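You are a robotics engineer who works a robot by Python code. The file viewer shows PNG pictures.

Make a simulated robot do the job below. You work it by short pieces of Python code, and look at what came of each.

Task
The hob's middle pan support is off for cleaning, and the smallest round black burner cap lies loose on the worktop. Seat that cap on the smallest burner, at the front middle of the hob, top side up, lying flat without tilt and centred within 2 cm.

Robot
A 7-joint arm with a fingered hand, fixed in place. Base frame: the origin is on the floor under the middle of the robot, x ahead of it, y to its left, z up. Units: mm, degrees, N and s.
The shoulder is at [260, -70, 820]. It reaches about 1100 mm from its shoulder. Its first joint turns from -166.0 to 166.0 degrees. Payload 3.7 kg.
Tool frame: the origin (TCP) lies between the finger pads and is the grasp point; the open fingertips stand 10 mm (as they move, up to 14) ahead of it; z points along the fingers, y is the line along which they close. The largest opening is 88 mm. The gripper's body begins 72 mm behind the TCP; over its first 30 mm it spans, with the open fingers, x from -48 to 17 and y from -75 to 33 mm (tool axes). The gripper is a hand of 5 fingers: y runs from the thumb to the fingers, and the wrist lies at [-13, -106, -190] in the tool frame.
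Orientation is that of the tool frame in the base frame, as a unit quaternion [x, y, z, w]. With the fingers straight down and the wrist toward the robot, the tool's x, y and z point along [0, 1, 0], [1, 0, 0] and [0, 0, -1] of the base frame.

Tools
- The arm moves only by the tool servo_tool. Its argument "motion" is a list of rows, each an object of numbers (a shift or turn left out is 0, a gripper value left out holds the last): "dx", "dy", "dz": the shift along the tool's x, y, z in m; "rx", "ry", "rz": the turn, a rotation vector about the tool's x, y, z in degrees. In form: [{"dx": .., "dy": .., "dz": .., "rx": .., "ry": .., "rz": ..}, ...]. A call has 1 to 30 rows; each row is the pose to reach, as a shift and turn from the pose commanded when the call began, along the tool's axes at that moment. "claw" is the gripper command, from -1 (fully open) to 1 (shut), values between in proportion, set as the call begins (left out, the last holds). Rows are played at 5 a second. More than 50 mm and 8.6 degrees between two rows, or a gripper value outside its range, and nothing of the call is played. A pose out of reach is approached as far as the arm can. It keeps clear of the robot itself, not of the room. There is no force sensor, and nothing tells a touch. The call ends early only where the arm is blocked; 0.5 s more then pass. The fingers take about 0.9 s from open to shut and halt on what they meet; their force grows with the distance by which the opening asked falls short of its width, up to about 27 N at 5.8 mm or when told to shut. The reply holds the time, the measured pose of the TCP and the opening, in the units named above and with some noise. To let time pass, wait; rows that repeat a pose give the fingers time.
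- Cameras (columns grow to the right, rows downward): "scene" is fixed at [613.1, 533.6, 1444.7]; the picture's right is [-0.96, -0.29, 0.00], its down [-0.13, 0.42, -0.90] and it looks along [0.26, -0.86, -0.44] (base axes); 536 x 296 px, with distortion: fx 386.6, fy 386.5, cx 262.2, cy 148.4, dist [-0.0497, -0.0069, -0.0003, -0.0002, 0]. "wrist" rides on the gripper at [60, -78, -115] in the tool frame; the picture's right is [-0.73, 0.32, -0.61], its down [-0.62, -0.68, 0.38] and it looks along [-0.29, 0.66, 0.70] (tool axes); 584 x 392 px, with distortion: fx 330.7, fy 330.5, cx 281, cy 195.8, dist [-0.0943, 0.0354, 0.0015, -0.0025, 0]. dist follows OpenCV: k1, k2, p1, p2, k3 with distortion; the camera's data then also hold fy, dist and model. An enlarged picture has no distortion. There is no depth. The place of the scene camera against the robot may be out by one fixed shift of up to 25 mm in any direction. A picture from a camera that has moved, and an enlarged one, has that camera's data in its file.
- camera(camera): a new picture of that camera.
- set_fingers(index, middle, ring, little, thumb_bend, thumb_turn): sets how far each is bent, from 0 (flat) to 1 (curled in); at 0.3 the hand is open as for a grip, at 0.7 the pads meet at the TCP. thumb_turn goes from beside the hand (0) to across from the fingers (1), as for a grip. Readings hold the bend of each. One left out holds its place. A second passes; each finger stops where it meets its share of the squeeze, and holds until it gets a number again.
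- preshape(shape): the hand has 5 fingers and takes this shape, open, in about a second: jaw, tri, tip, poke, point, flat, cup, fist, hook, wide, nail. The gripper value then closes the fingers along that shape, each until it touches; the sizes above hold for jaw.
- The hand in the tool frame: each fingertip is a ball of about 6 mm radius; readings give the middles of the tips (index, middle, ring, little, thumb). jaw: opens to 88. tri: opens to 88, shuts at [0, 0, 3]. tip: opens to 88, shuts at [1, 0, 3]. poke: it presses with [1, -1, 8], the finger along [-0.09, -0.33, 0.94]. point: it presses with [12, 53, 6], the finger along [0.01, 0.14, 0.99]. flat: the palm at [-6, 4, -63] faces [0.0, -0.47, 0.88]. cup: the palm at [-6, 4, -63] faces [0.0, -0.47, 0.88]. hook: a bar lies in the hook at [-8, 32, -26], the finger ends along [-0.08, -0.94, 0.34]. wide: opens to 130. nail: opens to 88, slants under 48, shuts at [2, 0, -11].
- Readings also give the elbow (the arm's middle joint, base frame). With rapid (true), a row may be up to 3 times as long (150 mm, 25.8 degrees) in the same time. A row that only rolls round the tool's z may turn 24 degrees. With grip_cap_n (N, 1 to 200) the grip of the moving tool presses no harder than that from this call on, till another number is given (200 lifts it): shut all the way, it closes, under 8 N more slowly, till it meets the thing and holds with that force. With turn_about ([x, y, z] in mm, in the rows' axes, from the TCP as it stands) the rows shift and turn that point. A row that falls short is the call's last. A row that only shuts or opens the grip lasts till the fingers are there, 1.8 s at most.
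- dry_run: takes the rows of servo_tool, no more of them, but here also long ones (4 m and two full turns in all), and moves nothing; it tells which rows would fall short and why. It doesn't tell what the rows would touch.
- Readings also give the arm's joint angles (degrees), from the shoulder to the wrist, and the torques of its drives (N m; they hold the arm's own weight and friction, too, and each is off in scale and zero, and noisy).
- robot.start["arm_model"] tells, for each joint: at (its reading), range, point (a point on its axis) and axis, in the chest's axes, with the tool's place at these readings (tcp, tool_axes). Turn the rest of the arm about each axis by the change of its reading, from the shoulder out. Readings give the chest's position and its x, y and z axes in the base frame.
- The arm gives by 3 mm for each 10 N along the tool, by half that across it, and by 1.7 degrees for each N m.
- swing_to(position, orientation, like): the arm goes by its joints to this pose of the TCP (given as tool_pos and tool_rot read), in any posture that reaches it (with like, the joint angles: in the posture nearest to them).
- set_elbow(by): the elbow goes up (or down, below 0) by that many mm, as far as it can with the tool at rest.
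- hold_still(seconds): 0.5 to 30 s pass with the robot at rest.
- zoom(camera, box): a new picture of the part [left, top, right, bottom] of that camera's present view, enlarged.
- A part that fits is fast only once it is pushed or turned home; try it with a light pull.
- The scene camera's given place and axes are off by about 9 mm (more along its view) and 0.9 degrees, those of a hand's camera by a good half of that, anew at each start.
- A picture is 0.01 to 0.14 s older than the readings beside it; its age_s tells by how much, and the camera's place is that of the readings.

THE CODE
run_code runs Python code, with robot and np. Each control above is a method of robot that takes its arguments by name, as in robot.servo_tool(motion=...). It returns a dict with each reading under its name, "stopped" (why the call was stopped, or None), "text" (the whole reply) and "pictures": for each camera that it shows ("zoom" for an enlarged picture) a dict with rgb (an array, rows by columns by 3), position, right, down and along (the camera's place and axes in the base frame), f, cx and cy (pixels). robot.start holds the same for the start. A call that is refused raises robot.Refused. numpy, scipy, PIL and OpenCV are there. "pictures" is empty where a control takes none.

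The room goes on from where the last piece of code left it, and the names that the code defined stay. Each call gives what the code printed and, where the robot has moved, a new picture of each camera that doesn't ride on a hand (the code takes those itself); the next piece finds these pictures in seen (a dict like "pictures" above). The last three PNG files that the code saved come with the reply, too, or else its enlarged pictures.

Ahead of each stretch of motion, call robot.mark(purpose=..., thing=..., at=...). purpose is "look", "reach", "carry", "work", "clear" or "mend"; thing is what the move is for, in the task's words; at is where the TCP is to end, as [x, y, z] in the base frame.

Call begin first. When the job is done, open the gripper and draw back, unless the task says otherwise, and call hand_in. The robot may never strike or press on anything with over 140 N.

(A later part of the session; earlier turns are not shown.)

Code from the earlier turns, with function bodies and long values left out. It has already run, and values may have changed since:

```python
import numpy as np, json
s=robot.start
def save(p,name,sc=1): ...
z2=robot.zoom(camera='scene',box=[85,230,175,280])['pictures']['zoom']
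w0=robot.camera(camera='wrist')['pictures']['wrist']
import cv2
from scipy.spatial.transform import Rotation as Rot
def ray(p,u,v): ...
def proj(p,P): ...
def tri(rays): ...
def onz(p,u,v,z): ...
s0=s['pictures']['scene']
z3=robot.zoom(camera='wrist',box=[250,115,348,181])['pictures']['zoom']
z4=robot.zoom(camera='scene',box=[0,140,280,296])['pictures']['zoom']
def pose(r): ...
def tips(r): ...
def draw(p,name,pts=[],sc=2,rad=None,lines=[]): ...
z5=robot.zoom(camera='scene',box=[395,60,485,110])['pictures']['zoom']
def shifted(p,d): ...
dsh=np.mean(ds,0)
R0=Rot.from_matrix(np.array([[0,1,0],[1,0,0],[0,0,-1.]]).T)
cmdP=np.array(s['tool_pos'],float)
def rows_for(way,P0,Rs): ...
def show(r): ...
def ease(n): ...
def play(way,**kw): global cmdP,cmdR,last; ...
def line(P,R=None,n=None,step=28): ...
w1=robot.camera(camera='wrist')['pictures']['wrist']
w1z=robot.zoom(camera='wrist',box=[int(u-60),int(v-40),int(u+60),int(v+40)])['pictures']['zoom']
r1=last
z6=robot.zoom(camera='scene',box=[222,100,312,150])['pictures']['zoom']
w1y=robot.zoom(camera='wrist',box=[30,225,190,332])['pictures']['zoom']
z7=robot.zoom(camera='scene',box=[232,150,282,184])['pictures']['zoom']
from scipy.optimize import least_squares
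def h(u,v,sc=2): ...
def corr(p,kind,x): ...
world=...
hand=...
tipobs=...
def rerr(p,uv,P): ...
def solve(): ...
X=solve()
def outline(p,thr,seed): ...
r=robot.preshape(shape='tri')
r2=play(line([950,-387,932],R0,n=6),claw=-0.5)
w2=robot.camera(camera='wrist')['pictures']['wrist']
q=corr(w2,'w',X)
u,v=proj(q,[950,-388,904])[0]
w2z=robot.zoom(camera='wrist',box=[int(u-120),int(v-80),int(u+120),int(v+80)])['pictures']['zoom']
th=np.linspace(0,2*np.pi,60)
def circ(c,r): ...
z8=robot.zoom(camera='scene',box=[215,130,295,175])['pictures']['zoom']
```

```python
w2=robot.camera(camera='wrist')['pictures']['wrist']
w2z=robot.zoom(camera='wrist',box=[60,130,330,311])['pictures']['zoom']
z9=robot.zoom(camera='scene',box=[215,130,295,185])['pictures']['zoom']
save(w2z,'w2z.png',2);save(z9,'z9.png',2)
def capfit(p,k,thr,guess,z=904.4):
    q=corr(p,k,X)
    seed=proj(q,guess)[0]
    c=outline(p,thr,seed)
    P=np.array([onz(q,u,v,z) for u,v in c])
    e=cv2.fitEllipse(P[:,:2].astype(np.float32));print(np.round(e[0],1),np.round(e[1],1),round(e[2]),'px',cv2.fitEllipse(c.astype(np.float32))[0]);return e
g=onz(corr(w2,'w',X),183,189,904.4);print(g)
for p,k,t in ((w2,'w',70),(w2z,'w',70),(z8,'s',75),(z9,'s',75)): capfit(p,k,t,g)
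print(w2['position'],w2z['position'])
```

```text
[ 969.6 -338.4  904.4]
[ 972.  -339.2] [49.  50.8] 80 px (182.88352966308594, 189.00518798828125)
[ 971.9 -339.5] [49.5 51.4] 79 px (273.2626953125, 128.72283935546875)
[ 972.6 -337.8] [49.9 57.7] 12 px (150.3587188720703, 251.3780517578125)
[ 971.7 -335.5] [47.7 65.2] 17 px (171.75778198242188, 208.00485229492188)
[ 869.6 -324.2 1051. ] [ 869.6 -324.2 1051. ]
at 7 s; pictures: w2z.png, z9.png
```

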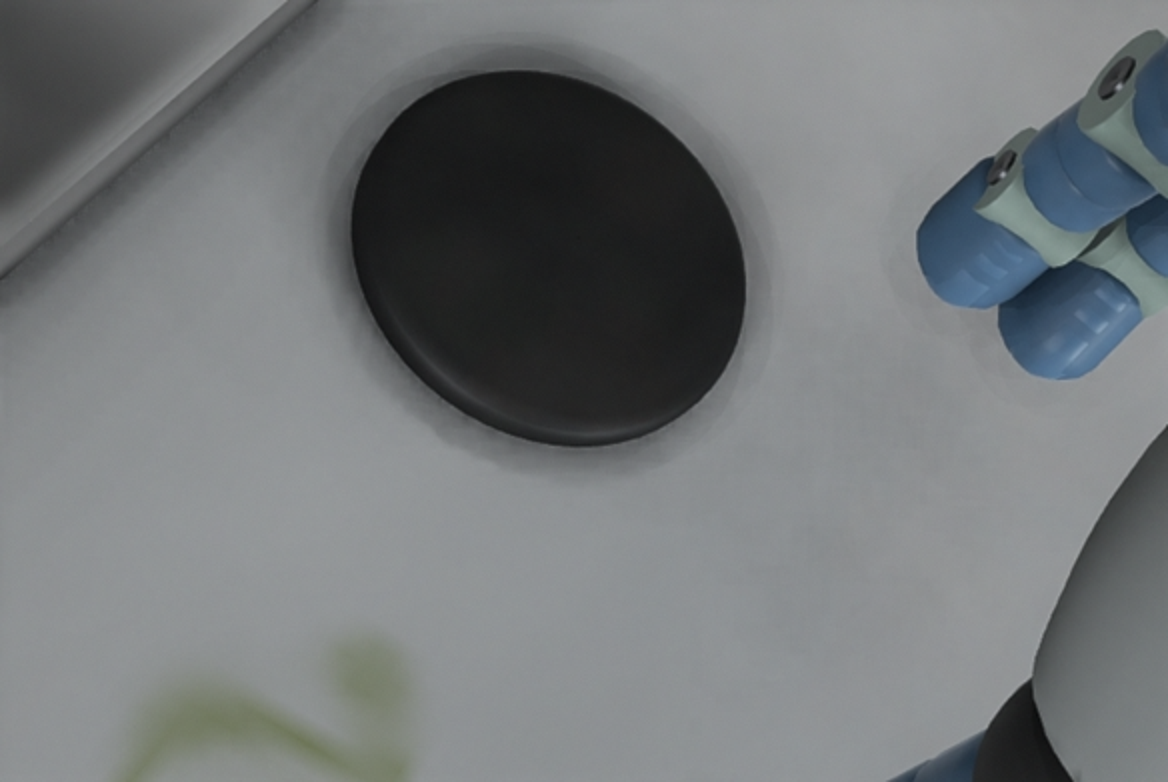

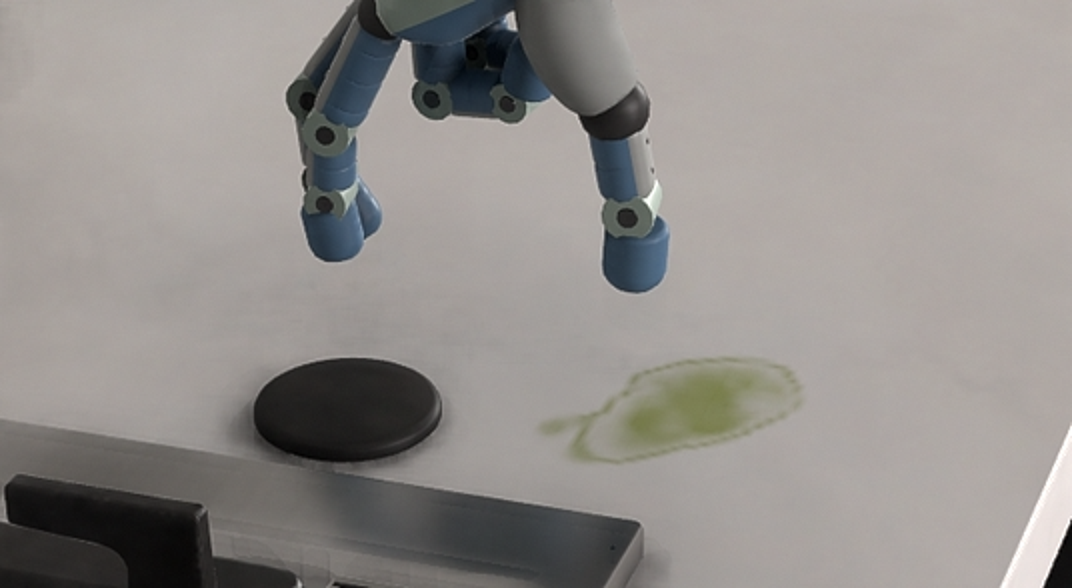

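```python
world['blob'].append((w2z,'w',h(369,675),.5))
world['stc'].append((w2z,'w',h(210,712),1))
world['cap2']=[(z8,'s',(150.4+2.5,251.4-1.8),.6),(w2z,'w',(273.3,128.7),.5)]
tipobs+= [(z8,'s',r2,0,h(290,290),2.),(z8,'s',r2,4,h(655,328),2.),(w2z,'w',r2,0,h(972,256),1.5),(w2z,'w',r2,1,h(1055,326),1.5)]
X=solve()
zc=X[12+9+2]
for p,k,t in ((w2z,'w',70),(z8,'s',75)): e=capfit(p,k,t,g,zc)
e=capfit(w2z,'w',70,g,zc);C=np.array([*e[0],zc]);print(C)
```

```text
cost 15.327496035896653 scene [-11.93, 13.78, -7.52, -0.05, -0.34, -0.17] wrist [2.28, 1.35, 4.02, -0.0, 0.48, 0.21]
blob [ 918.3 -350.   901.2] [1.  1.1 1.4]
stc [ 907.5 -339.2  900.8] [1.2 1.3 1.6]
corner [ 878.3 -298.8  907.7] [1.1 1.3 1.4]
cap [ 948.2 -388.4  903.6] [1.1 1.3 1.4]
wall [1441.9 -316.5 1048.1] [7.  4.9 3.8]
bottle [1351.2 -719.5 1183.3] [6.8 6.  2.5]
cap2 [ 970.2 -338.7  903.3] [1.1 1.1 1.3]
thpin [  8.9 -46.1 -16. ] [1.7 1.  1.4]
idip [ 11.2  44.2 -10.4] [1.5 1.2 1.2]
ipip [ 12.9  36.8 -30.5] [1.5 1.2 1.2]
[ 971.8 -339.7] [49.8 51.6] 79 px (273.2626953125, 128.72283935546875)
[ 971.7 -337.9] [49.8 57.9] 11 px (150.3587188720703, 251.3780517578125)
[ 971.8 -339.7] [49.8 51.6] 79 px (273.2626953125, 128.72283935546875)
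[ 971.8 -339.7  903.6]
at 7 s; pictures: none, as the robot has not moved
```

```python
robot.mark(purpose='reach',thing='smallest burner cap',at=[972,-340,912])
way=[((953,-380,932),R0),((961,-363,931),R0),((969,-347,928),R0),((972,-340,922),R0),((972,-340,916),R0),((972,-340,912.5),R0),((972,-340,911.5),R0)]
r3=play([(np.array(P,float),R) for P,R in way])
w3=robot.camera(camera='wrist')['pictures']['wrist']
w3z=robot.zoom(camera='wrist',box=[150,160,390,380])['pictures']['zoom']
z10=robot.zoom(camera='scene',box=[205,145,275,184])['pictures']['zoom']
draw(corr(w3z,'w',X),'w3z.png',tips(r3)[[0,1,4]],2,6,[circ(C,25)])
draw(corr(z10,'s',X),'z10.png',tips(r3)[[0,1,4]],2,6)
print(tips(r3), w3['position']);capfit(w3,'w',62,C,zc)
```

```text
{'time': 8.8, 'tool_pos': [969.4, -339.4, 914.1], 'tool_rot': [0.707, 0.707, -0.001, -0.001], 'opening': 66.4, 'bend': [0.4, 0.4, 0.95, 0.96, 0.39, 0.99], 'stopped': None, 'joint torques': [0.42, -28.81, -4.09, -9.74, 0.43, -0.41, -0.03]}
tips [[7.1, 38.7, 2.5], [-6.6, 38.9, 4.1], [-20.8, -6.0, -45.7], [-29.7, -7.2, -52.5], [-0.1, -38.9, 3.5]]
[[1008.1 -332.3  911.5]
 [1008.3 -346.   909.9]
 [ 963.5 -360.2  959.8]
 [ 962.3 -369.1  966.6]
 [ 930.5 -339.5  910.7]] [ 893.2 -278.4 1029.7]
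[ 971.5 -344.1] [48.7 71.9] 150 px (263.03607177734375, 272.1540832519531)
at 9 s; pictures: scene, w3z.png, z10.png
```

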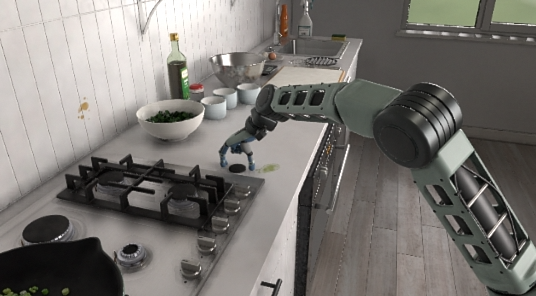

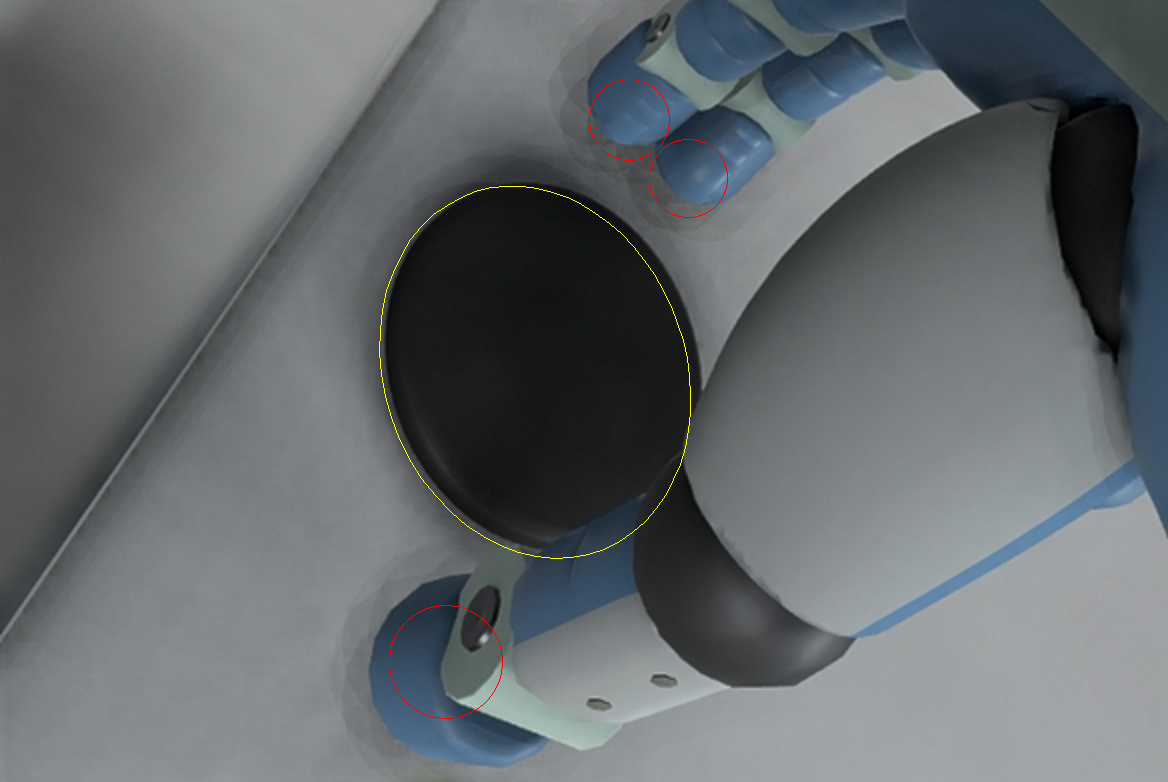

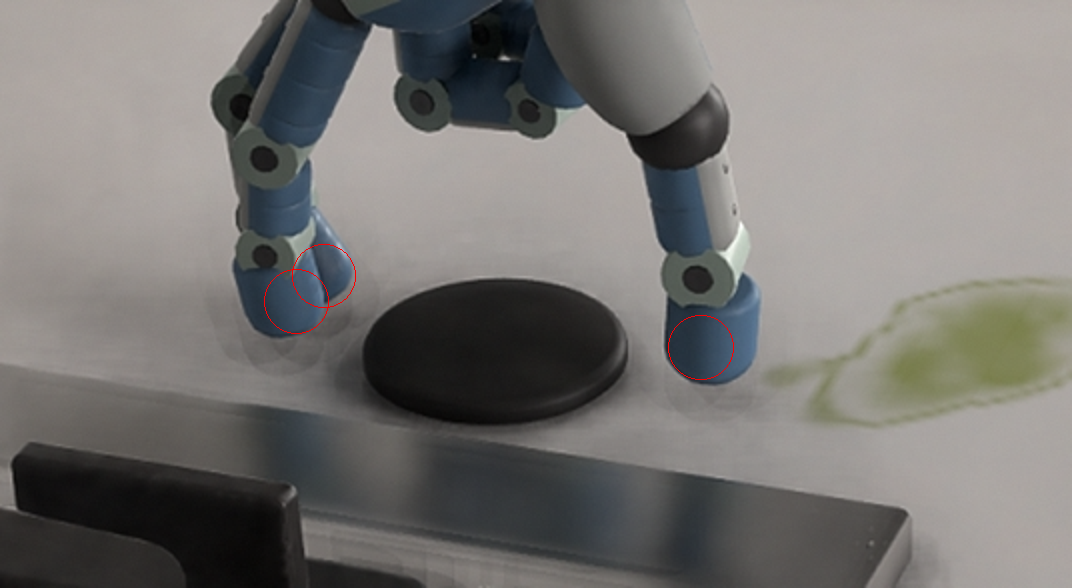

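```python
robot.mark(purpose='reach',thing='smallest burner cap',at=[972,-340,910])
r4=play([(np.array([973,-340.3,908.5]),R0),(np.array([973.5,-340.5,906.5]),R0)])
z11=robot.zoom(camera='scene',box=[205,145,275,184])['pictures']['zoom']
r5=play([(cmdP.copy(),R0)],claw=1,grip_cap_n=10)
w4z=robot.zoom(camera='wrist',box=[150,160,390,380])['pictures']['zoom']
z12=robot.zoom(camera='scene',box=[205,145,275,184])['pictures']['zoom']
save(z11,'z11.png',2);save(z12,'z12.png',2);save(w4z,'w4z.png',2)
print(tips(r5))
```

```text
{'time': 9.5, 'tool_pos': [972.6, -339.3, 909.9], 'tool_rot': [0.707, 0.707, 0.0, -0.001], 'opening': 66.3, 'bend': [0.4, 0.4, 0.95, 0.96, 0.39, 0.99], 'stopped': None, 'joint torques': [0.66, -28.16, -3.85, -9.24, 0.35, -0.25, -0.02]}
tips [[7.1, 38.7, 2.5], [-6.6, 38.9, 4.1], [-20.8, -6.0, -45.7], [-29.7, -7.2, -52.5], [-0.1, -38.9, 3.5]]
{'time': 11.0, 'tool_pos': [972.4, -339.0, 909.8], 'tool_rot': [0.707, 0.707, 0.0, -0.001], 'opening': 44.1, 'bend': [0.52, 0.51, 0.96, 0.97, 0.48, 1.0], 'stopped': None, 'joint torques': [0.46, -27.67, -4.95, -9.32, 0.22, -0.24, 0.07]}
tips [[6.2, 24.0, 3.5], [-7.1, 27.0, 4.0], [-21.2, -6.3, -47.4], [-29.3, -7.3, -53.3], [-0.1, -31.0, 3.4]]
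[[ 996.4 -332.8  906.3]
 [ 999.4 -346.1  905.8]
 [ 966.2 -360.3  957.2]
 [ 965.2 -368.4  963.1]
 [ 941.4 -339.1  906.4]]
at 11 s; pictures: scene, z11.png, z12.png, w4z.png
```

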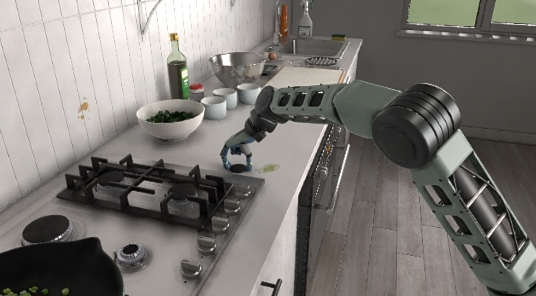

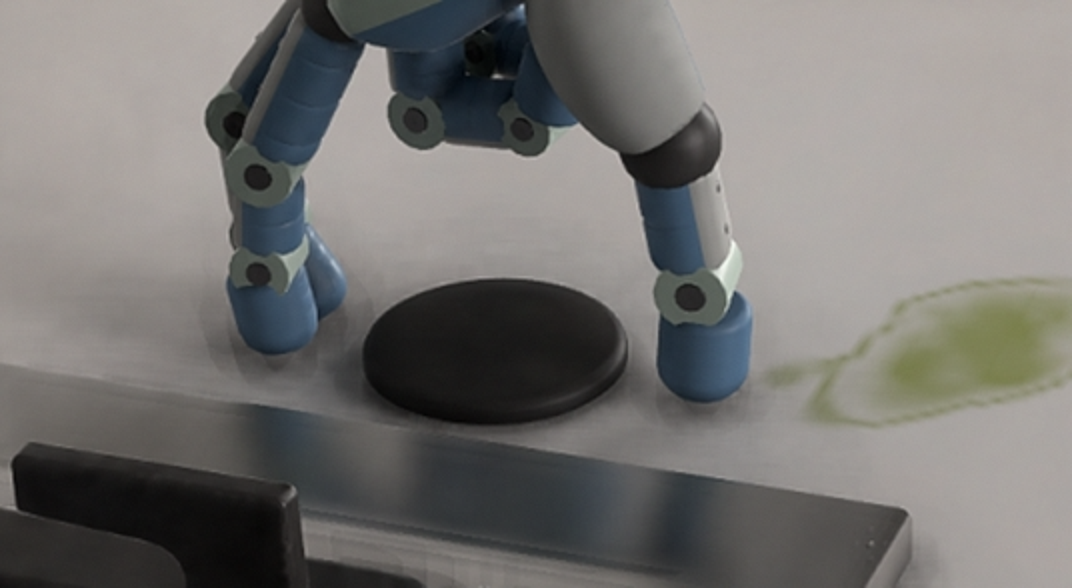

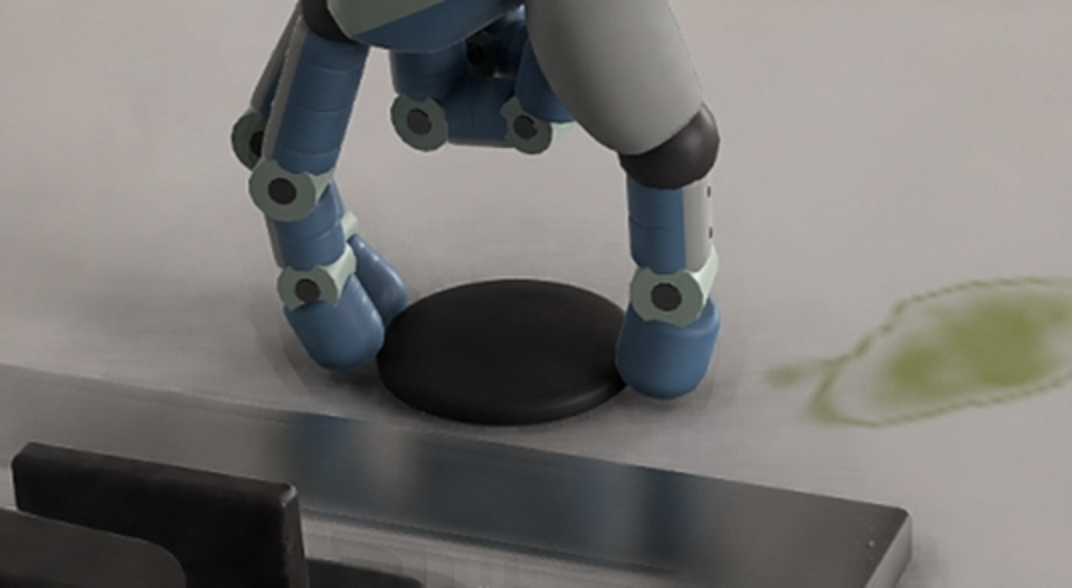

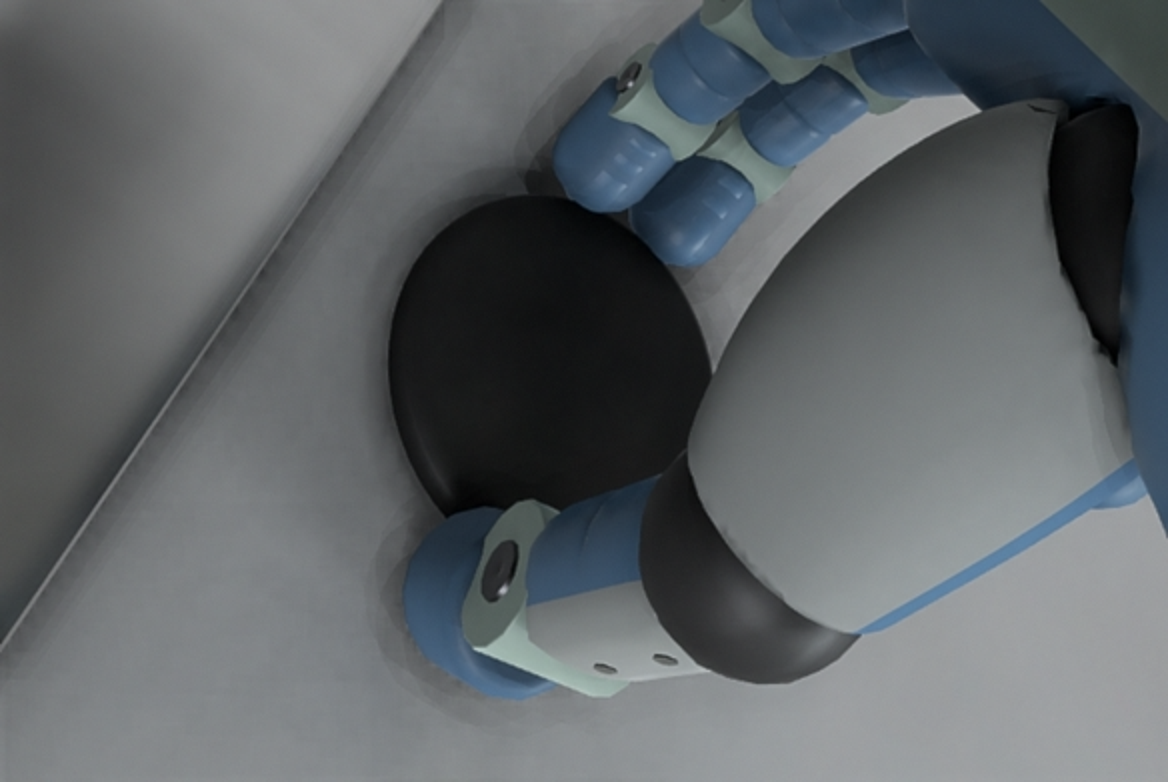

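```python
z13=robot.zoom(camera='scene',box=[100,235,164,275])['pictures']['zoom']
save(z13,'z13.png',2)
q=corr(z2,'s',X)
for z in (908,915,925,930,935,940): print(z,onz(q,279,108,z))
# base ring on the hob plane
pts=[(350,95),(385,112),(401,145),(392,185),(360,218),(310,241),(260,250),(222,249)]
P=np.array([onz(q,u,v,908) for u,v in pts])
f=least_squares(lambda x:np.hypot(P[:,0]-x[0],P[:,1]-x[1])-x[2],[1040,40,40]);print(f.x,f.fun)
q4=corr(z4,'s',X)
for z in (960,980,1000,1020):
    print('pan',z,[onz(q4,*h(u,v),z)[:2].round().tolist() for u,v in ((388,358),(410,405),(465,460),(488,540),(290,372),(150,388),(0,430))])
print('support',[onz(q4,*h(u,v),912).round().tolist() for u,v in ((780,325),(240,215),(640,305))])
print('knobs',[onz(q4,*h(u,v),908).round().tolist() for u,v in ((737,492),(795,402),(843,325),(887,256),(923,195))])
hb=r5; Pg,Rg=pose(r5)
cg=capfit(z12,'s',60,C,zc)
```

```text
908 [1055.9   47.3  908. ]
915 [1050.2   53.9  915. ]
925 [1041.9   63.5  925. ]
930 [1037.8   68.2  930. ]
935 [1033.7   73.   935. ]
940 [1029.6   77.7  940. ]
[1035.3   72.9   38.9] [ 0.3 -0.1 -0.7  0.3  0.7 -0.2 -0.5  0.2]
pan 960 [[1096.0, 90.0], [1062.0, 117.0], [1012.0, 141.0], [971.0, 180.0], [1137.0, 114.0], [1195.0, 145.0], [1240.0, 191.0]]
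pan 980 [[1076.0, 109.0], [1043.0, 135.0], [995.0, 158.0], [957.0, 196.0], [1115.0, 132.0], [1171.0, 162.0], [1214.0, 206.0]]
pan 1000 [[1056.0, 128.0], [1025.0, 153.0], [979.0, 175.0], [942.0, 211.0], [1093.0, 151.0], [1147.0, 179.0], [1188.0, 221.0]]
pan 1020 [[1036.0, 148.0], [1006.0, 171.0], [962.0, 193.0], [927.0, 227.0], [1072.0, 169.0], [1123.0, 196.0], [1162.0, 236.0]]
support [[943.0, -51.0, 912.0], [1336.0, -50.0, 912.0], [1032.0, -43.0, 912.0]]
knobs [[908.0, 75.0, 908.0], [908.0, 4.0, 908.0], [909.0, -67.0, 908.0], [910.0, -140.0, 908.0], [912.0, -214.0, 908.0]]
[ 972.9 -339.1] [54.1 73.9] 81 px (243.63230895996094, 175.38497924804688)
at 11 s; pictures: z13.png
```

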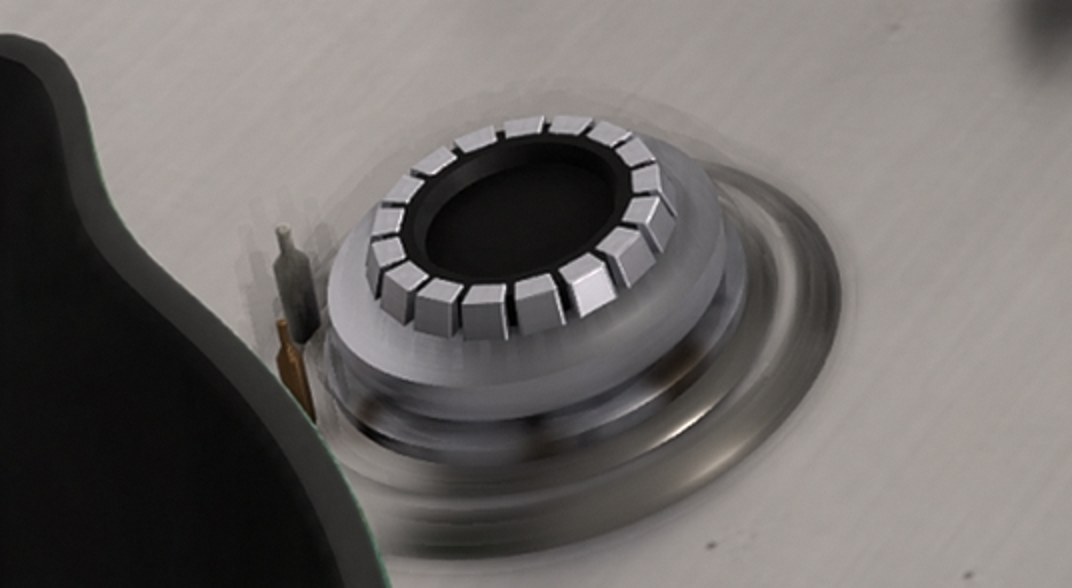

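```python
robot.mark(purpose='carry',thing='smallest burner cap',at=[974,-338,965])
r6=play([(np.array([973.5,-340.5,z]),R0) for z in (912,919,927,937,949,959,965)])
w5z=robot.zoom(camera='wrist',box=[150,160,390,380])['pictures']['zoom']
z14=robot.zoom(camera='scene',box=[200,128,270,167])['pictures']['zoom']
save(w5z,'w5z.png',2);save(z14,'z14.png',2)
```

```text
{'time': 12.7, 'tool_pos': [972.8, -338.4, 969.0], 'tool_rot': [0.707, 0.707, -0.001, -0.001], 'opening': 33.2, 'bend': [0.57, 0.54, 1.0, 1.0, 0.55, 1.0], 'stopped': None, 'joint torques': [0.6, -28.14, -4.71, -10.41, 0.39, -0.29, 0.04]}
tips [[6.4, 20.4, 2.3], [-6.8, 23.2, 2.6], [-20.4, -3.7, -54.8], [-31.2, -5.5, -59.5], [0.7, -25.2, 2.9]]
at 13 s; pictures: scene, w5z.png, z14.png
```

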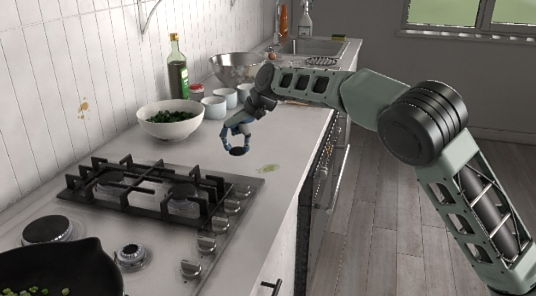

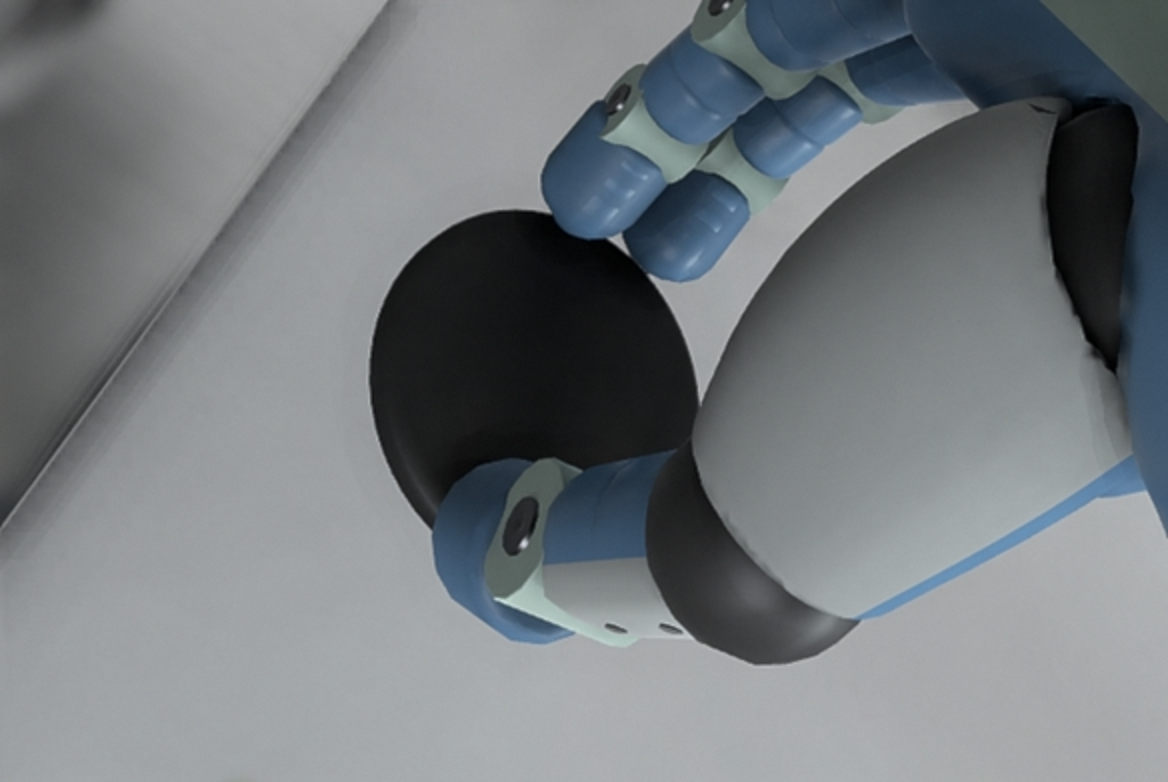

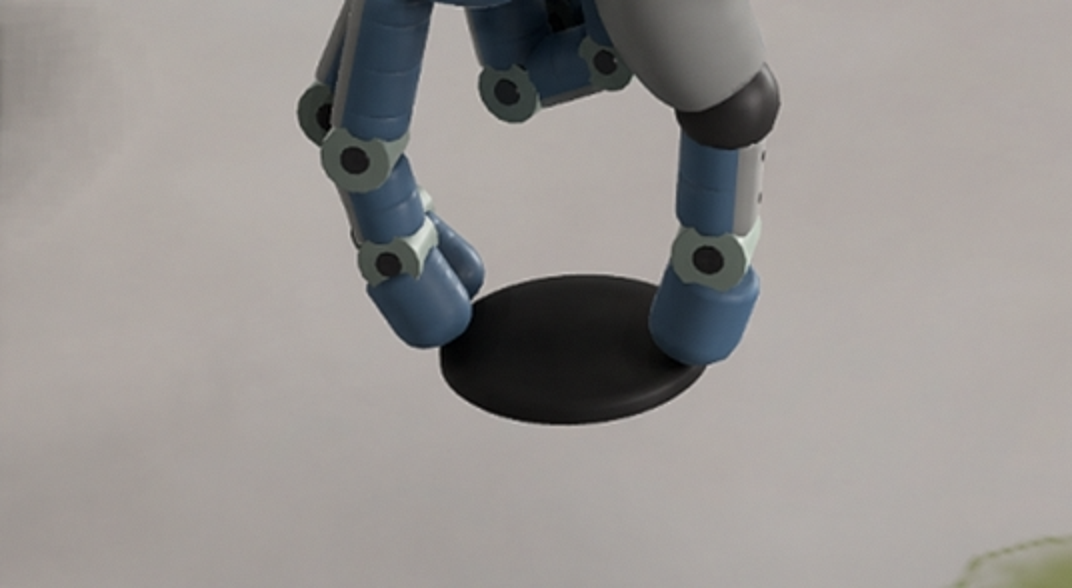

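```python
a=robot.zoom(camera='scene',box=[200,135,270,185]);print(a['text'])
z15=a['pictures']['zoom']
b=robot.camera(camera='wrist');w6=b['pictures']['wrist'];print(b['text'])
save(z15,'z15.png',2);save(w6,'w6.png',2)
print(w5z['age_s'],z14['age_s'],z15['age_s'],w6['age_s'])
```

```text
5.86 times; it has an f, cx and cy of its own
taken
0.036 0.047 0.047 0.036
at 13 s; pictures: z15.png, w6.png
```

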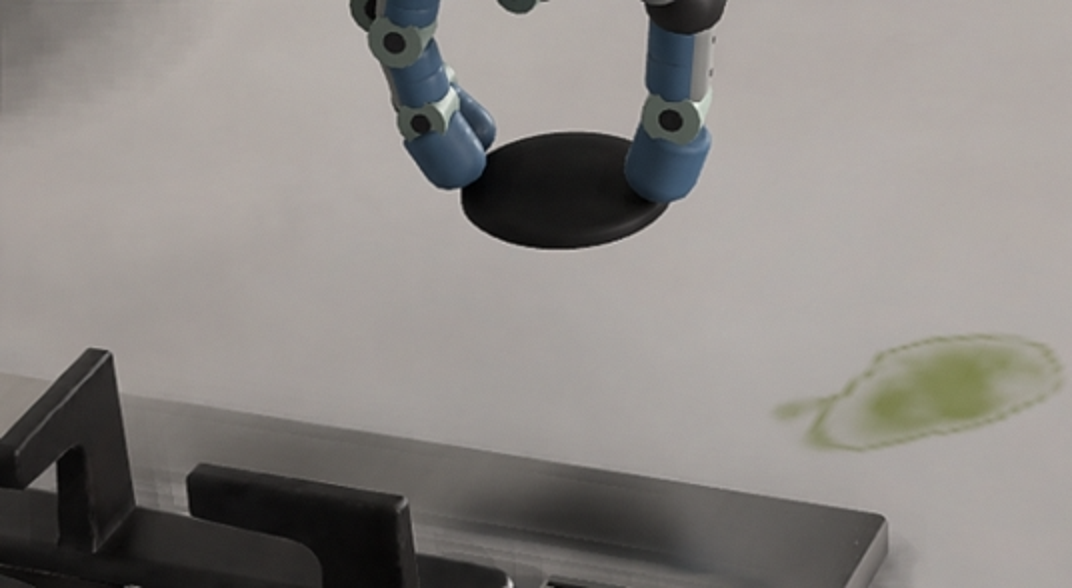

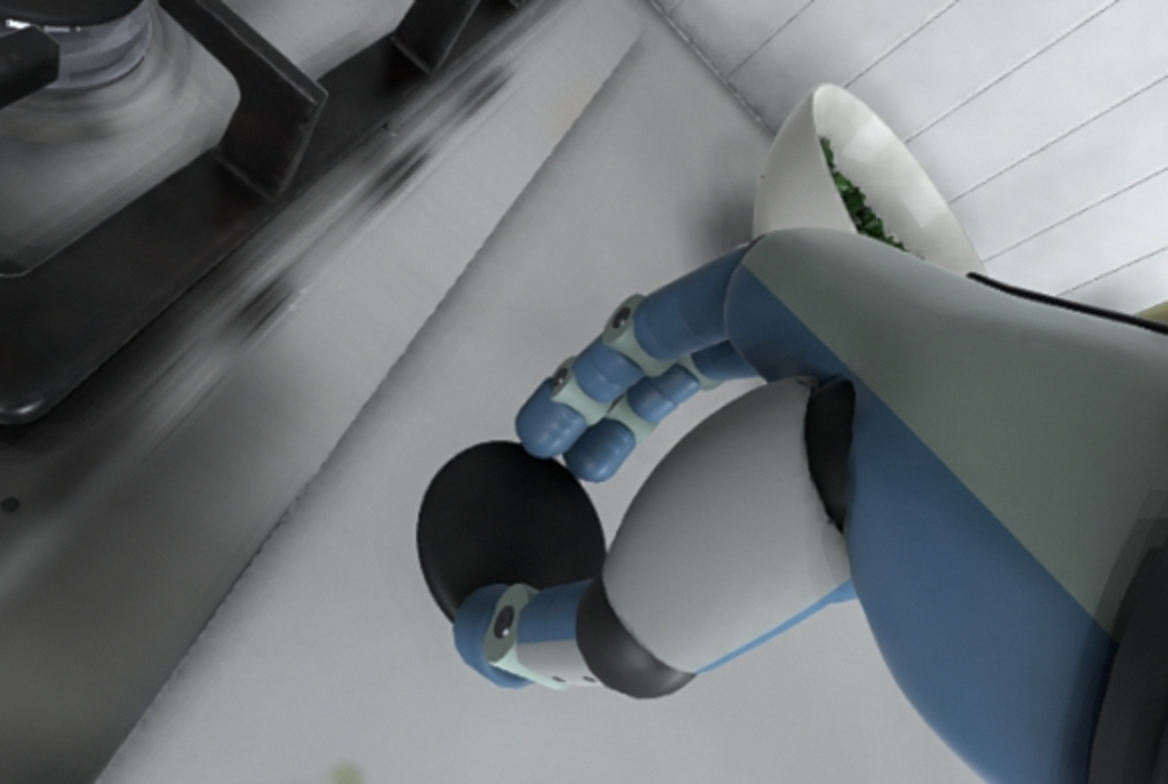

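```python
r7=robot.hold_still(seconds=0.5);show(r7)
w7z=robot.zoom(camera='wrist',box=[150,160,390,380])['pictures']['zoom']
z16=robot.zoom(camera='scene',box=[200,135,270,185])['pictures']['zoom']
save(w7z,'w7z.png',2);save(z16,'z16.png',2)
```

```text
{'time': 13.2, 'tool_pos': [972.9, -338.3, 968.7], 'tool_rot': [0.707, 0.707, -0.001, -0.001], 'opening': 33.2, 'bend': [0.57, 0.54, 1.0, 1.0, 0.55, 1.0], 'stopped': None, 'joint torques': [0.64, -28.63, -4.25, -10.38, 0.42, -0.4, 0.03]}
tips [[6.4, 20.4, 2.3], [-6.8, 23.2, 2.6], [-22.3, -4.7, -55.6], [-31.2, -5.5, -59.5], [0.7, -25.2, 2.9]]
at 13 s; pictures: scene, w7z.png, z16.png
```

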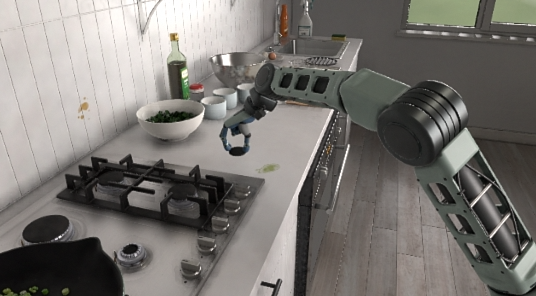

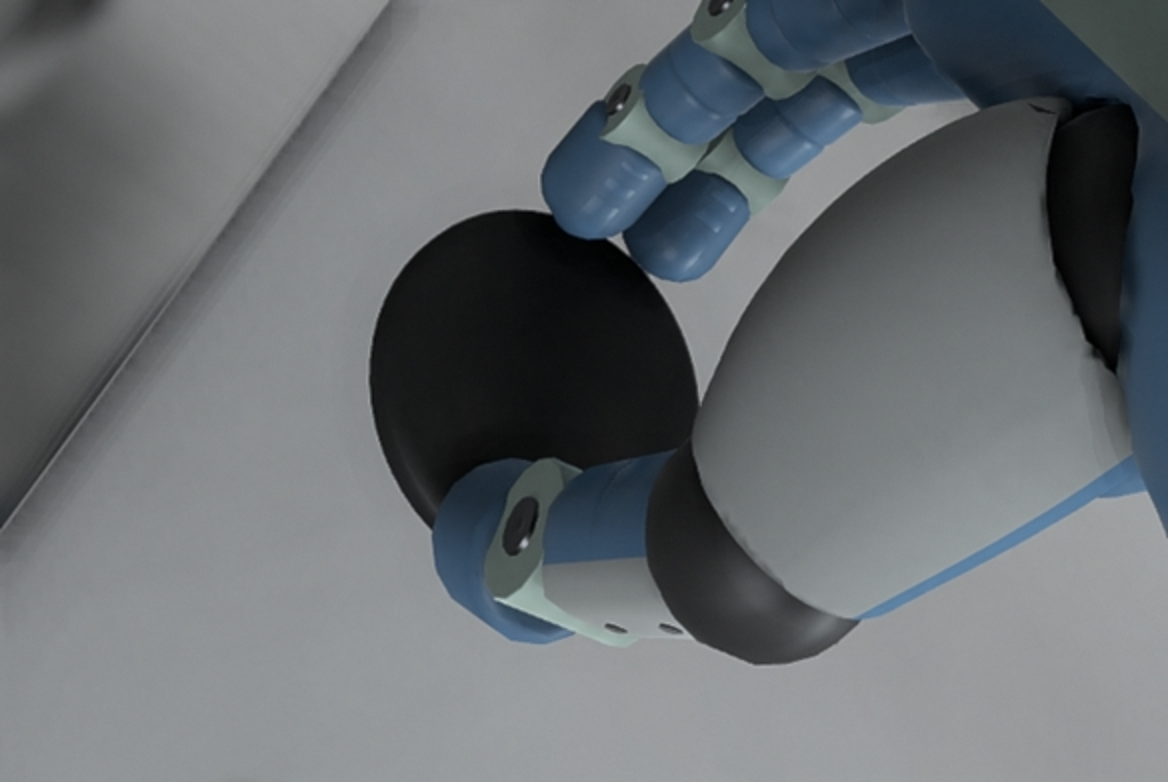

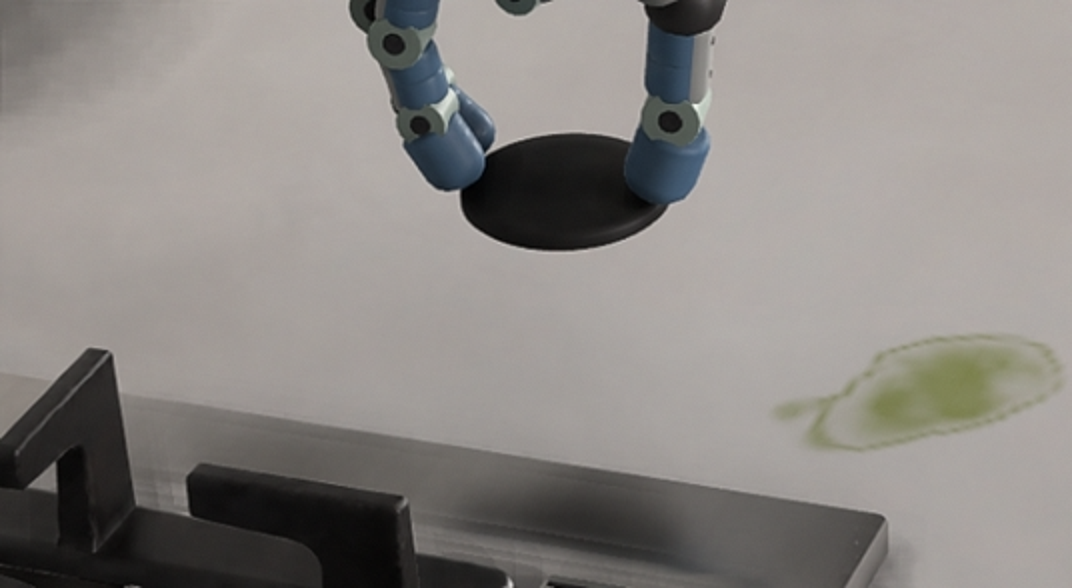

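```python
from scipy.interpolate import CubicSpline
def curve(pts,n):
    pts=np.array([cmdP]+list(pts),float)
    d=np.r_[0,np.cumsum(np.linalg.norm(np.diff(pts,axis=0),axis=1))]
    from scipy.interpolate import PchipInterpolator
    cs=PchipInterpolator(d,pts)
    return [(cs(t*d[-1]),R0) for t in ease(n)]
way=curve([(976,-332,985),(985,-280,1000),(1012,-100,1000),(1026,-15,994),(1032,25,978)],22)
print(np.array([w[0] for w in way]))
robot.mark(purpose='carry',thing='smallest burner cap',at=[1032,25,978])
r8=play(way)
w8=robot.camera(camera='wrist')['pictures']['wrist']
w8z=robot.zoom(camera='wrist',box=[80,140,320,320])['pictures']['zoom']
z17=robot.zoom(camera='scene',box=[85,195,205,280])['pictures']['zoom']
draw(corr(w8,'w',X),'w8.png',[np.array([1034,73,935.])],2);save(w8z,'w8z.png',2);save(z17,'z17.png',2)
```

```text
[[ 973.7 -340.   967.2]
 [ 974.3 -338.2  973.6]
 [ 975.4 -334.2  982.5]
 [ 977.3 -326.2  988.9]
 [ 980.  -311.   995.1]
 [ 983.4 -289.9  999.4]
 [ 986.9 -267.9 1000. ]
 [ 990.6 -244.1 1000. ]
 [ 994.5 -218.5 1000. ]
 [ 998.4 -191.6 1000. ]
 [1002.4 -164.  1000. ]
 [1006.4 -136.5 1000. ]
 [1010.5 -109.6 1000. ]
 [1014.6  -83.9  999.8]
 [1018.7  -59.6  998.5]
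 [1022.3  -37.7  996.7]
 [1025.4  -18.8  994.5]
 [1027.8   -3.1  991.1]
 [1029.7    9.1  986.1]
 [1031.    17.9  981.7]
 [1031.7   23.2  978.9]
 [1032.    25.   978. ]]
{'time': 18.5, 'tool_pos': [1031.0, 24.5, 983.4], 'tool_rot': [0.707, 0.707, -0.001, -0.001], 'opening': 33.2, 'bend': [0.57, 0.54, 1.0, 1.0, 0.55, 1.0], 'stopped': None, 'joint torques': [0.25, -27.9, -5.5, -10.08, 0.25, -0.66, 0.0]}
tips [[6.4, 20.4, 2.3], [-6.8, 23.2, 2.6], [-22.3, -4.7, -55.6], [-31.2, -5.5, -59.5], [-1.7, -25.5, 2.6]]
at 19 s; pictures: scene, w8.png, w8z.png, z17.png
```

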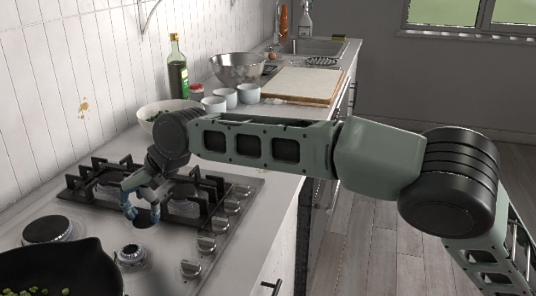

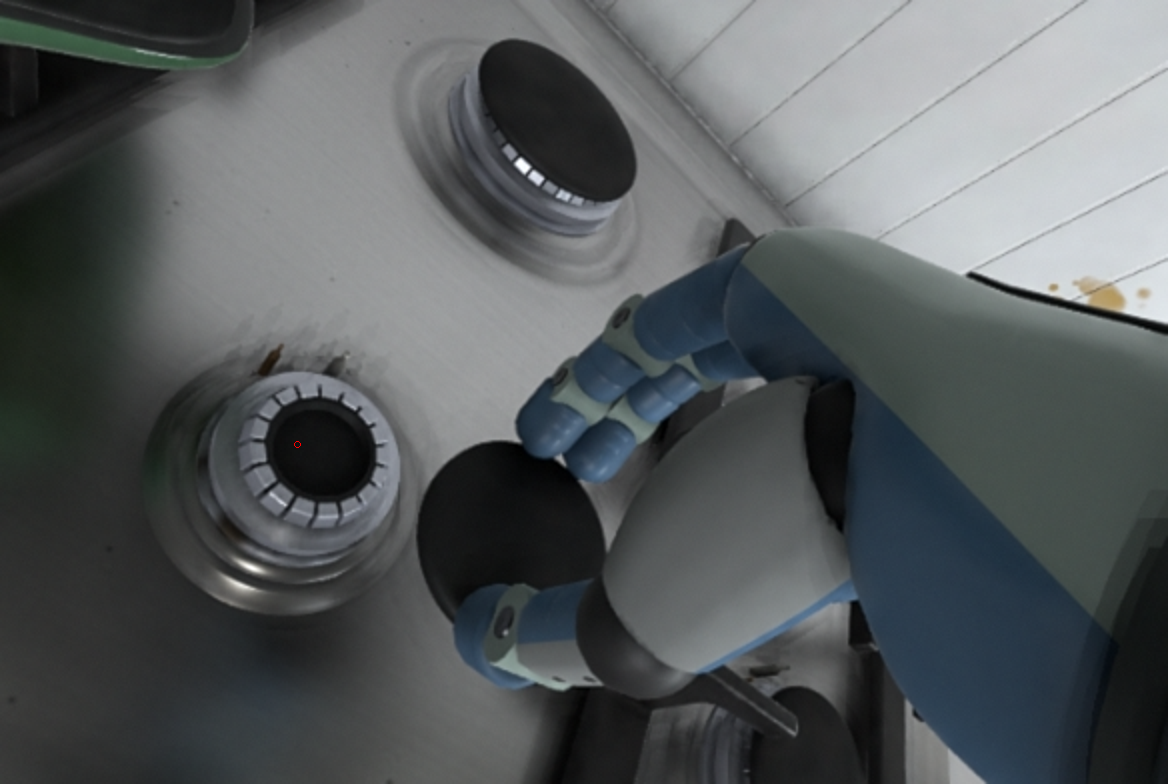

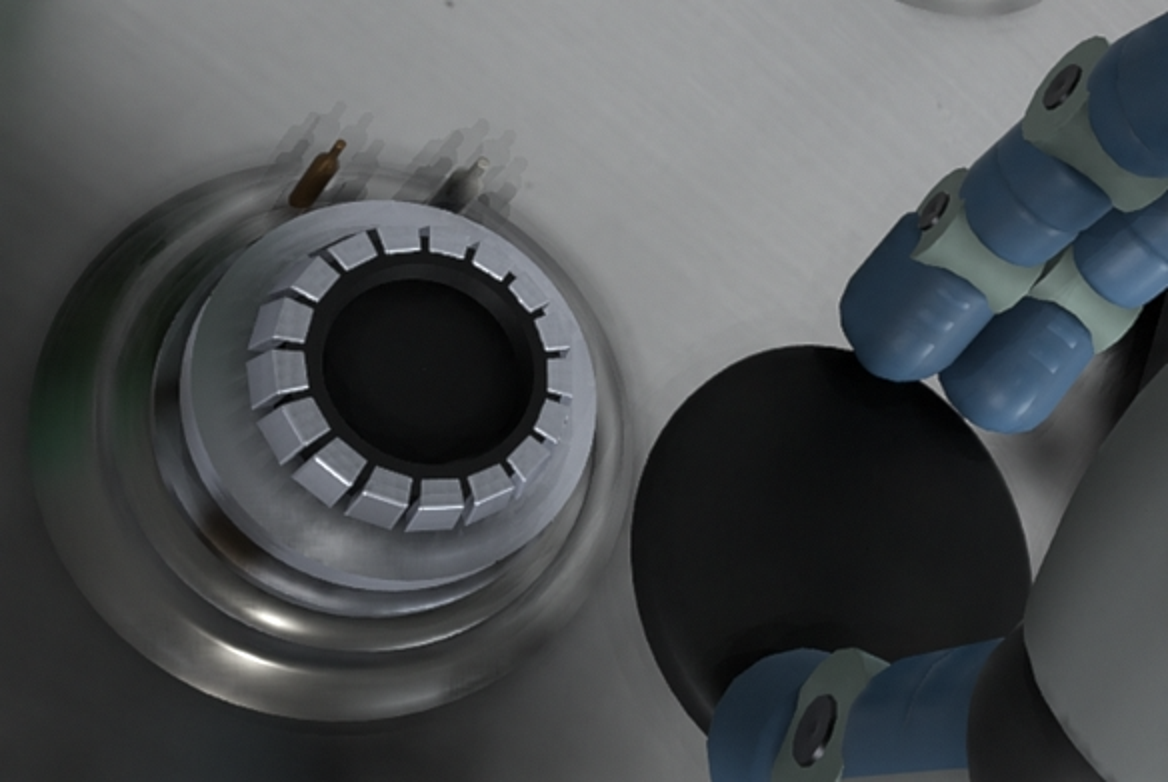

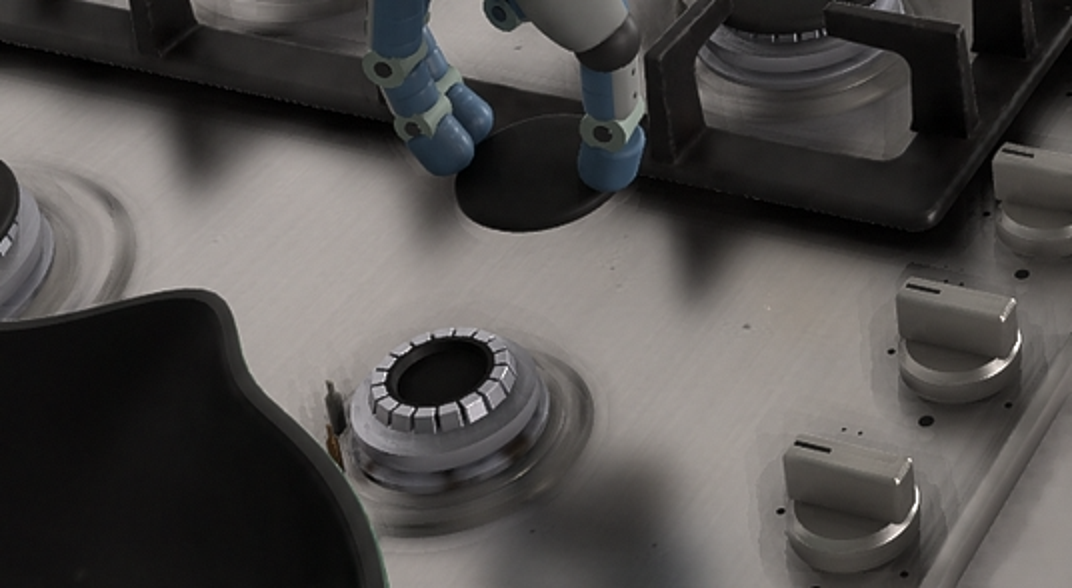

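```python
world['crown']=[(z13,'s',h(517.5,209),.4),(w8z,'w',h(425.5,365),.4)]
world['ign']=[(z13,'s',h(283,229),.4),(w8z,'w',h(482,162),.4)]
world['tc']=[(z13,'s',h(282,323),.4),(w8z,'w',h(341,144),.4)]
world['wall'].append((w8,'w',h(1105,297),4))
hand['thpin2']=[(z14,'s',r6,h(708,260),.5),(z17,'s',r8,h(603,132),.5),(w8z,'w',r8,h(816,728),.5)]
hand['idip2']=[(z14,'s',r6,h(388,264),.5),(z17,'s',r8,h(415,128),.5),(w8z,'w',r8,h(934,209),.5)]
hand['ipip2']=[(z14,'s',r6,h(354,160),.5),(z17,'s',r8,h(383,70),.5),(w8z,'w',r8,h(1061,87),.5)]
X=solve()
B=X[12+3*list(world).index('crown'):][:3]
# cap pose in the hand from rim points (torus-edged disc approximated by its mid circle)
rim=[(w8z,'w',r8,[(631,540),(640,480),(670,415),(725,364),(790,345),(840,349),(985,460),(1020,535),(1031,590),(640,610),(668,675),(700,725)]),
     (z14,'s',r6,[(441,360),(456,392),(500,415),(565,424),(630,416),(685,392),(520,283),(580,274),(640,280)]),
     (z17,'s',r8,[(455,190),(467,216),(515,231),(570,222),(603,201),(520,119),(555,114)])]
def res(x):
    out=[]
    n=np.array([x[3],x[4],1.]);n/=np.linalg.norm(n)
    a=np.cross([0,1,0],n);a/=np.linalg.norm(a);b=np.cross(n,a)
    t=np.linspace(0,2*np.pi,1440)
    ring=x[:3]+22.3*(np.outer(np.cos(t),a)+np.outer(np.sin(t),b))
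    for p,k,r,pts in rim:
        P,R=pose(r);W=P+R.apply(ring);q=corr(p,k,X)
        for u,v in pts:
            o,d=ray(q,*h(u,v));out.append(np.linalg.norm(np.cross(W-o,d),axis=1).min()-2.7)
    return np.array(out)
f=least_squares(res,[0,-2,11,0,0],diff_step=None,x_scale=[1,1,1,.03,.03]);print('cap in tool',f.x[:3],np.degrees(f.x[3:]),f.fun)
capT=f.x[:3]
q=corr(w8z,'w',X)
print('ring',[np.linalg.norm(onz(q,*h(u,v),B[2])-B).round(1) for u,v in ((304,365),(547,365),(425,252),(425,479))])
print('spout',tri([ray(corr(z17,'s',X),*h(200,292)),ray(corr(w8,'w',X),*h(245,35))]))
print(w8['position'])
```

```text
cost 17.689895373922944 scene [-6.15, 7.61, -5.93, -0.39, -0.65, -0.01] wrist [2.42, 1.36, 3.97, 0.01, 0.43, 0.35]
blob [ 918.4 -349.7  901.2] [1.  1.1 1.4]
stc [ 907.6 -339.   900.9] [1.1 1.2 1.6]
corner [ 878.3 -298.5  908.1] [1.  1.3 1.3]
cap [ 948.5 -388.3  903.2] [1.1 1.3 1.4]
wall [1445.  -317.2 1048. ] [6.2 4.8 2.9]
bottle [1352.6 -721.5 1181.8] [5.  5.5 2.3]
cap2 [ 970.3 -338.6  903.3] [1.1 1.1 1.3]
crown [1039.6   67.3  929.8] [1.2 1.1 1.7]
ign [1070.7   77.5  926.8] [1.3 1.1 1.7]
tc [1059.7   92.7  926.3] [1.3 1.  1.6]
thpin [  8.8 -46.1 -15.9] [1.7 1.  1.4]
idip [ 11.3  43.9 -10.6] [1.5 1.1 1.2]
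ipip [ 13.   36.5 -30.7] [1.5 1.2 1.2]
thpin2 [  7.7 -33.2 -15.4] [1.8 1.3 1.7]
idip2 [15.2 25.1 -9.7] [1.5 1.5 1.5]
ipip2 [ 16.8  30.  -30.2] [1.5 1.5 1.4]
cap in tool [-1.8 -3.3 11.4] [-2.9 -0.5] [-0.2 -0.1  0.1  0.3  0.2 -0.  -0.6 -0.4 -0.2 -0.4 -0.7 -0.5 -0.8 -0.3
 -0.3 -0.   0.3  0.7  0.1  0.2  0.2  0.1  0.6  0.3  0.4 -0.3  0.6 -0.2]
ring [np.float64(14.5), np.float64(16.1), np.float64(15.3), np.float64(14.8)]
spout (array([1056. ,  129.3, 1005.4]), [1.4, 1.4])
[ 952.9   85.1 1097.5]
at 19 s; pictures: none, as the robot has not moved
```

```python
tgt=B-R0.apply(capT)+[0,0,2.8];print(tgt)
robot.mark(purpose='carry',thing='smallest burner cap',at=[round(float(v)) for v in tgt])
way=curve([(1040,54,968),(1043.5,68,956),(1043.9,69.3,947)],8)
r9=play(way)
w9z=robot.zoom(camera='wrist',box=[150,170,370,370])['pictures']['zoom']
z18=robot.zoom(camera='scene',box=[98,222,168,275])['pictures']['zoom']
P,R=pose(r9);cc=P+R.apply(capT);print('cap',cc,'crown',B,w9z['position'])
draw(corr(w9z,'w',X),'w9z.png',[],2,None,[circ(cc,25),circ(B-[0,0,6],26)])
draw(corr(z18,'s',X),'z18.png',[],2,None,[circ(np.r_[B[:2],cc[2]],25)])
```

```text
[1042.8   69.1  944.1]
{'time': 20.5, 'tool_pos': [1044.8, 70.2, 951.5], 'tool_rot': [0.707, 0.707, -0.002, -0.001], 'opening': 33.2, 'bend': [0.57, 0.54, 1.0, 1.0, 0.55, 1.0], 'stopped': None, 'joint torques': [0.99, -30.33, -6.14, -10.13, 0.19, -0.51, 0.01]}
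tips [[6.4, 20.4, 2.3], [-6.8, 23.2, 2.6], [-22.3, -4.7, -55.6], [-31.2, -5.5, -59.5], [-1.7, -25.5, 2.6]]
cap [1041.5   68.4  940.1] crown [1039.6   67.3  929.8] [ 967.1  131.7 1066.1]
at 21 s; pictures: scene, w9z.png, z18.png
```

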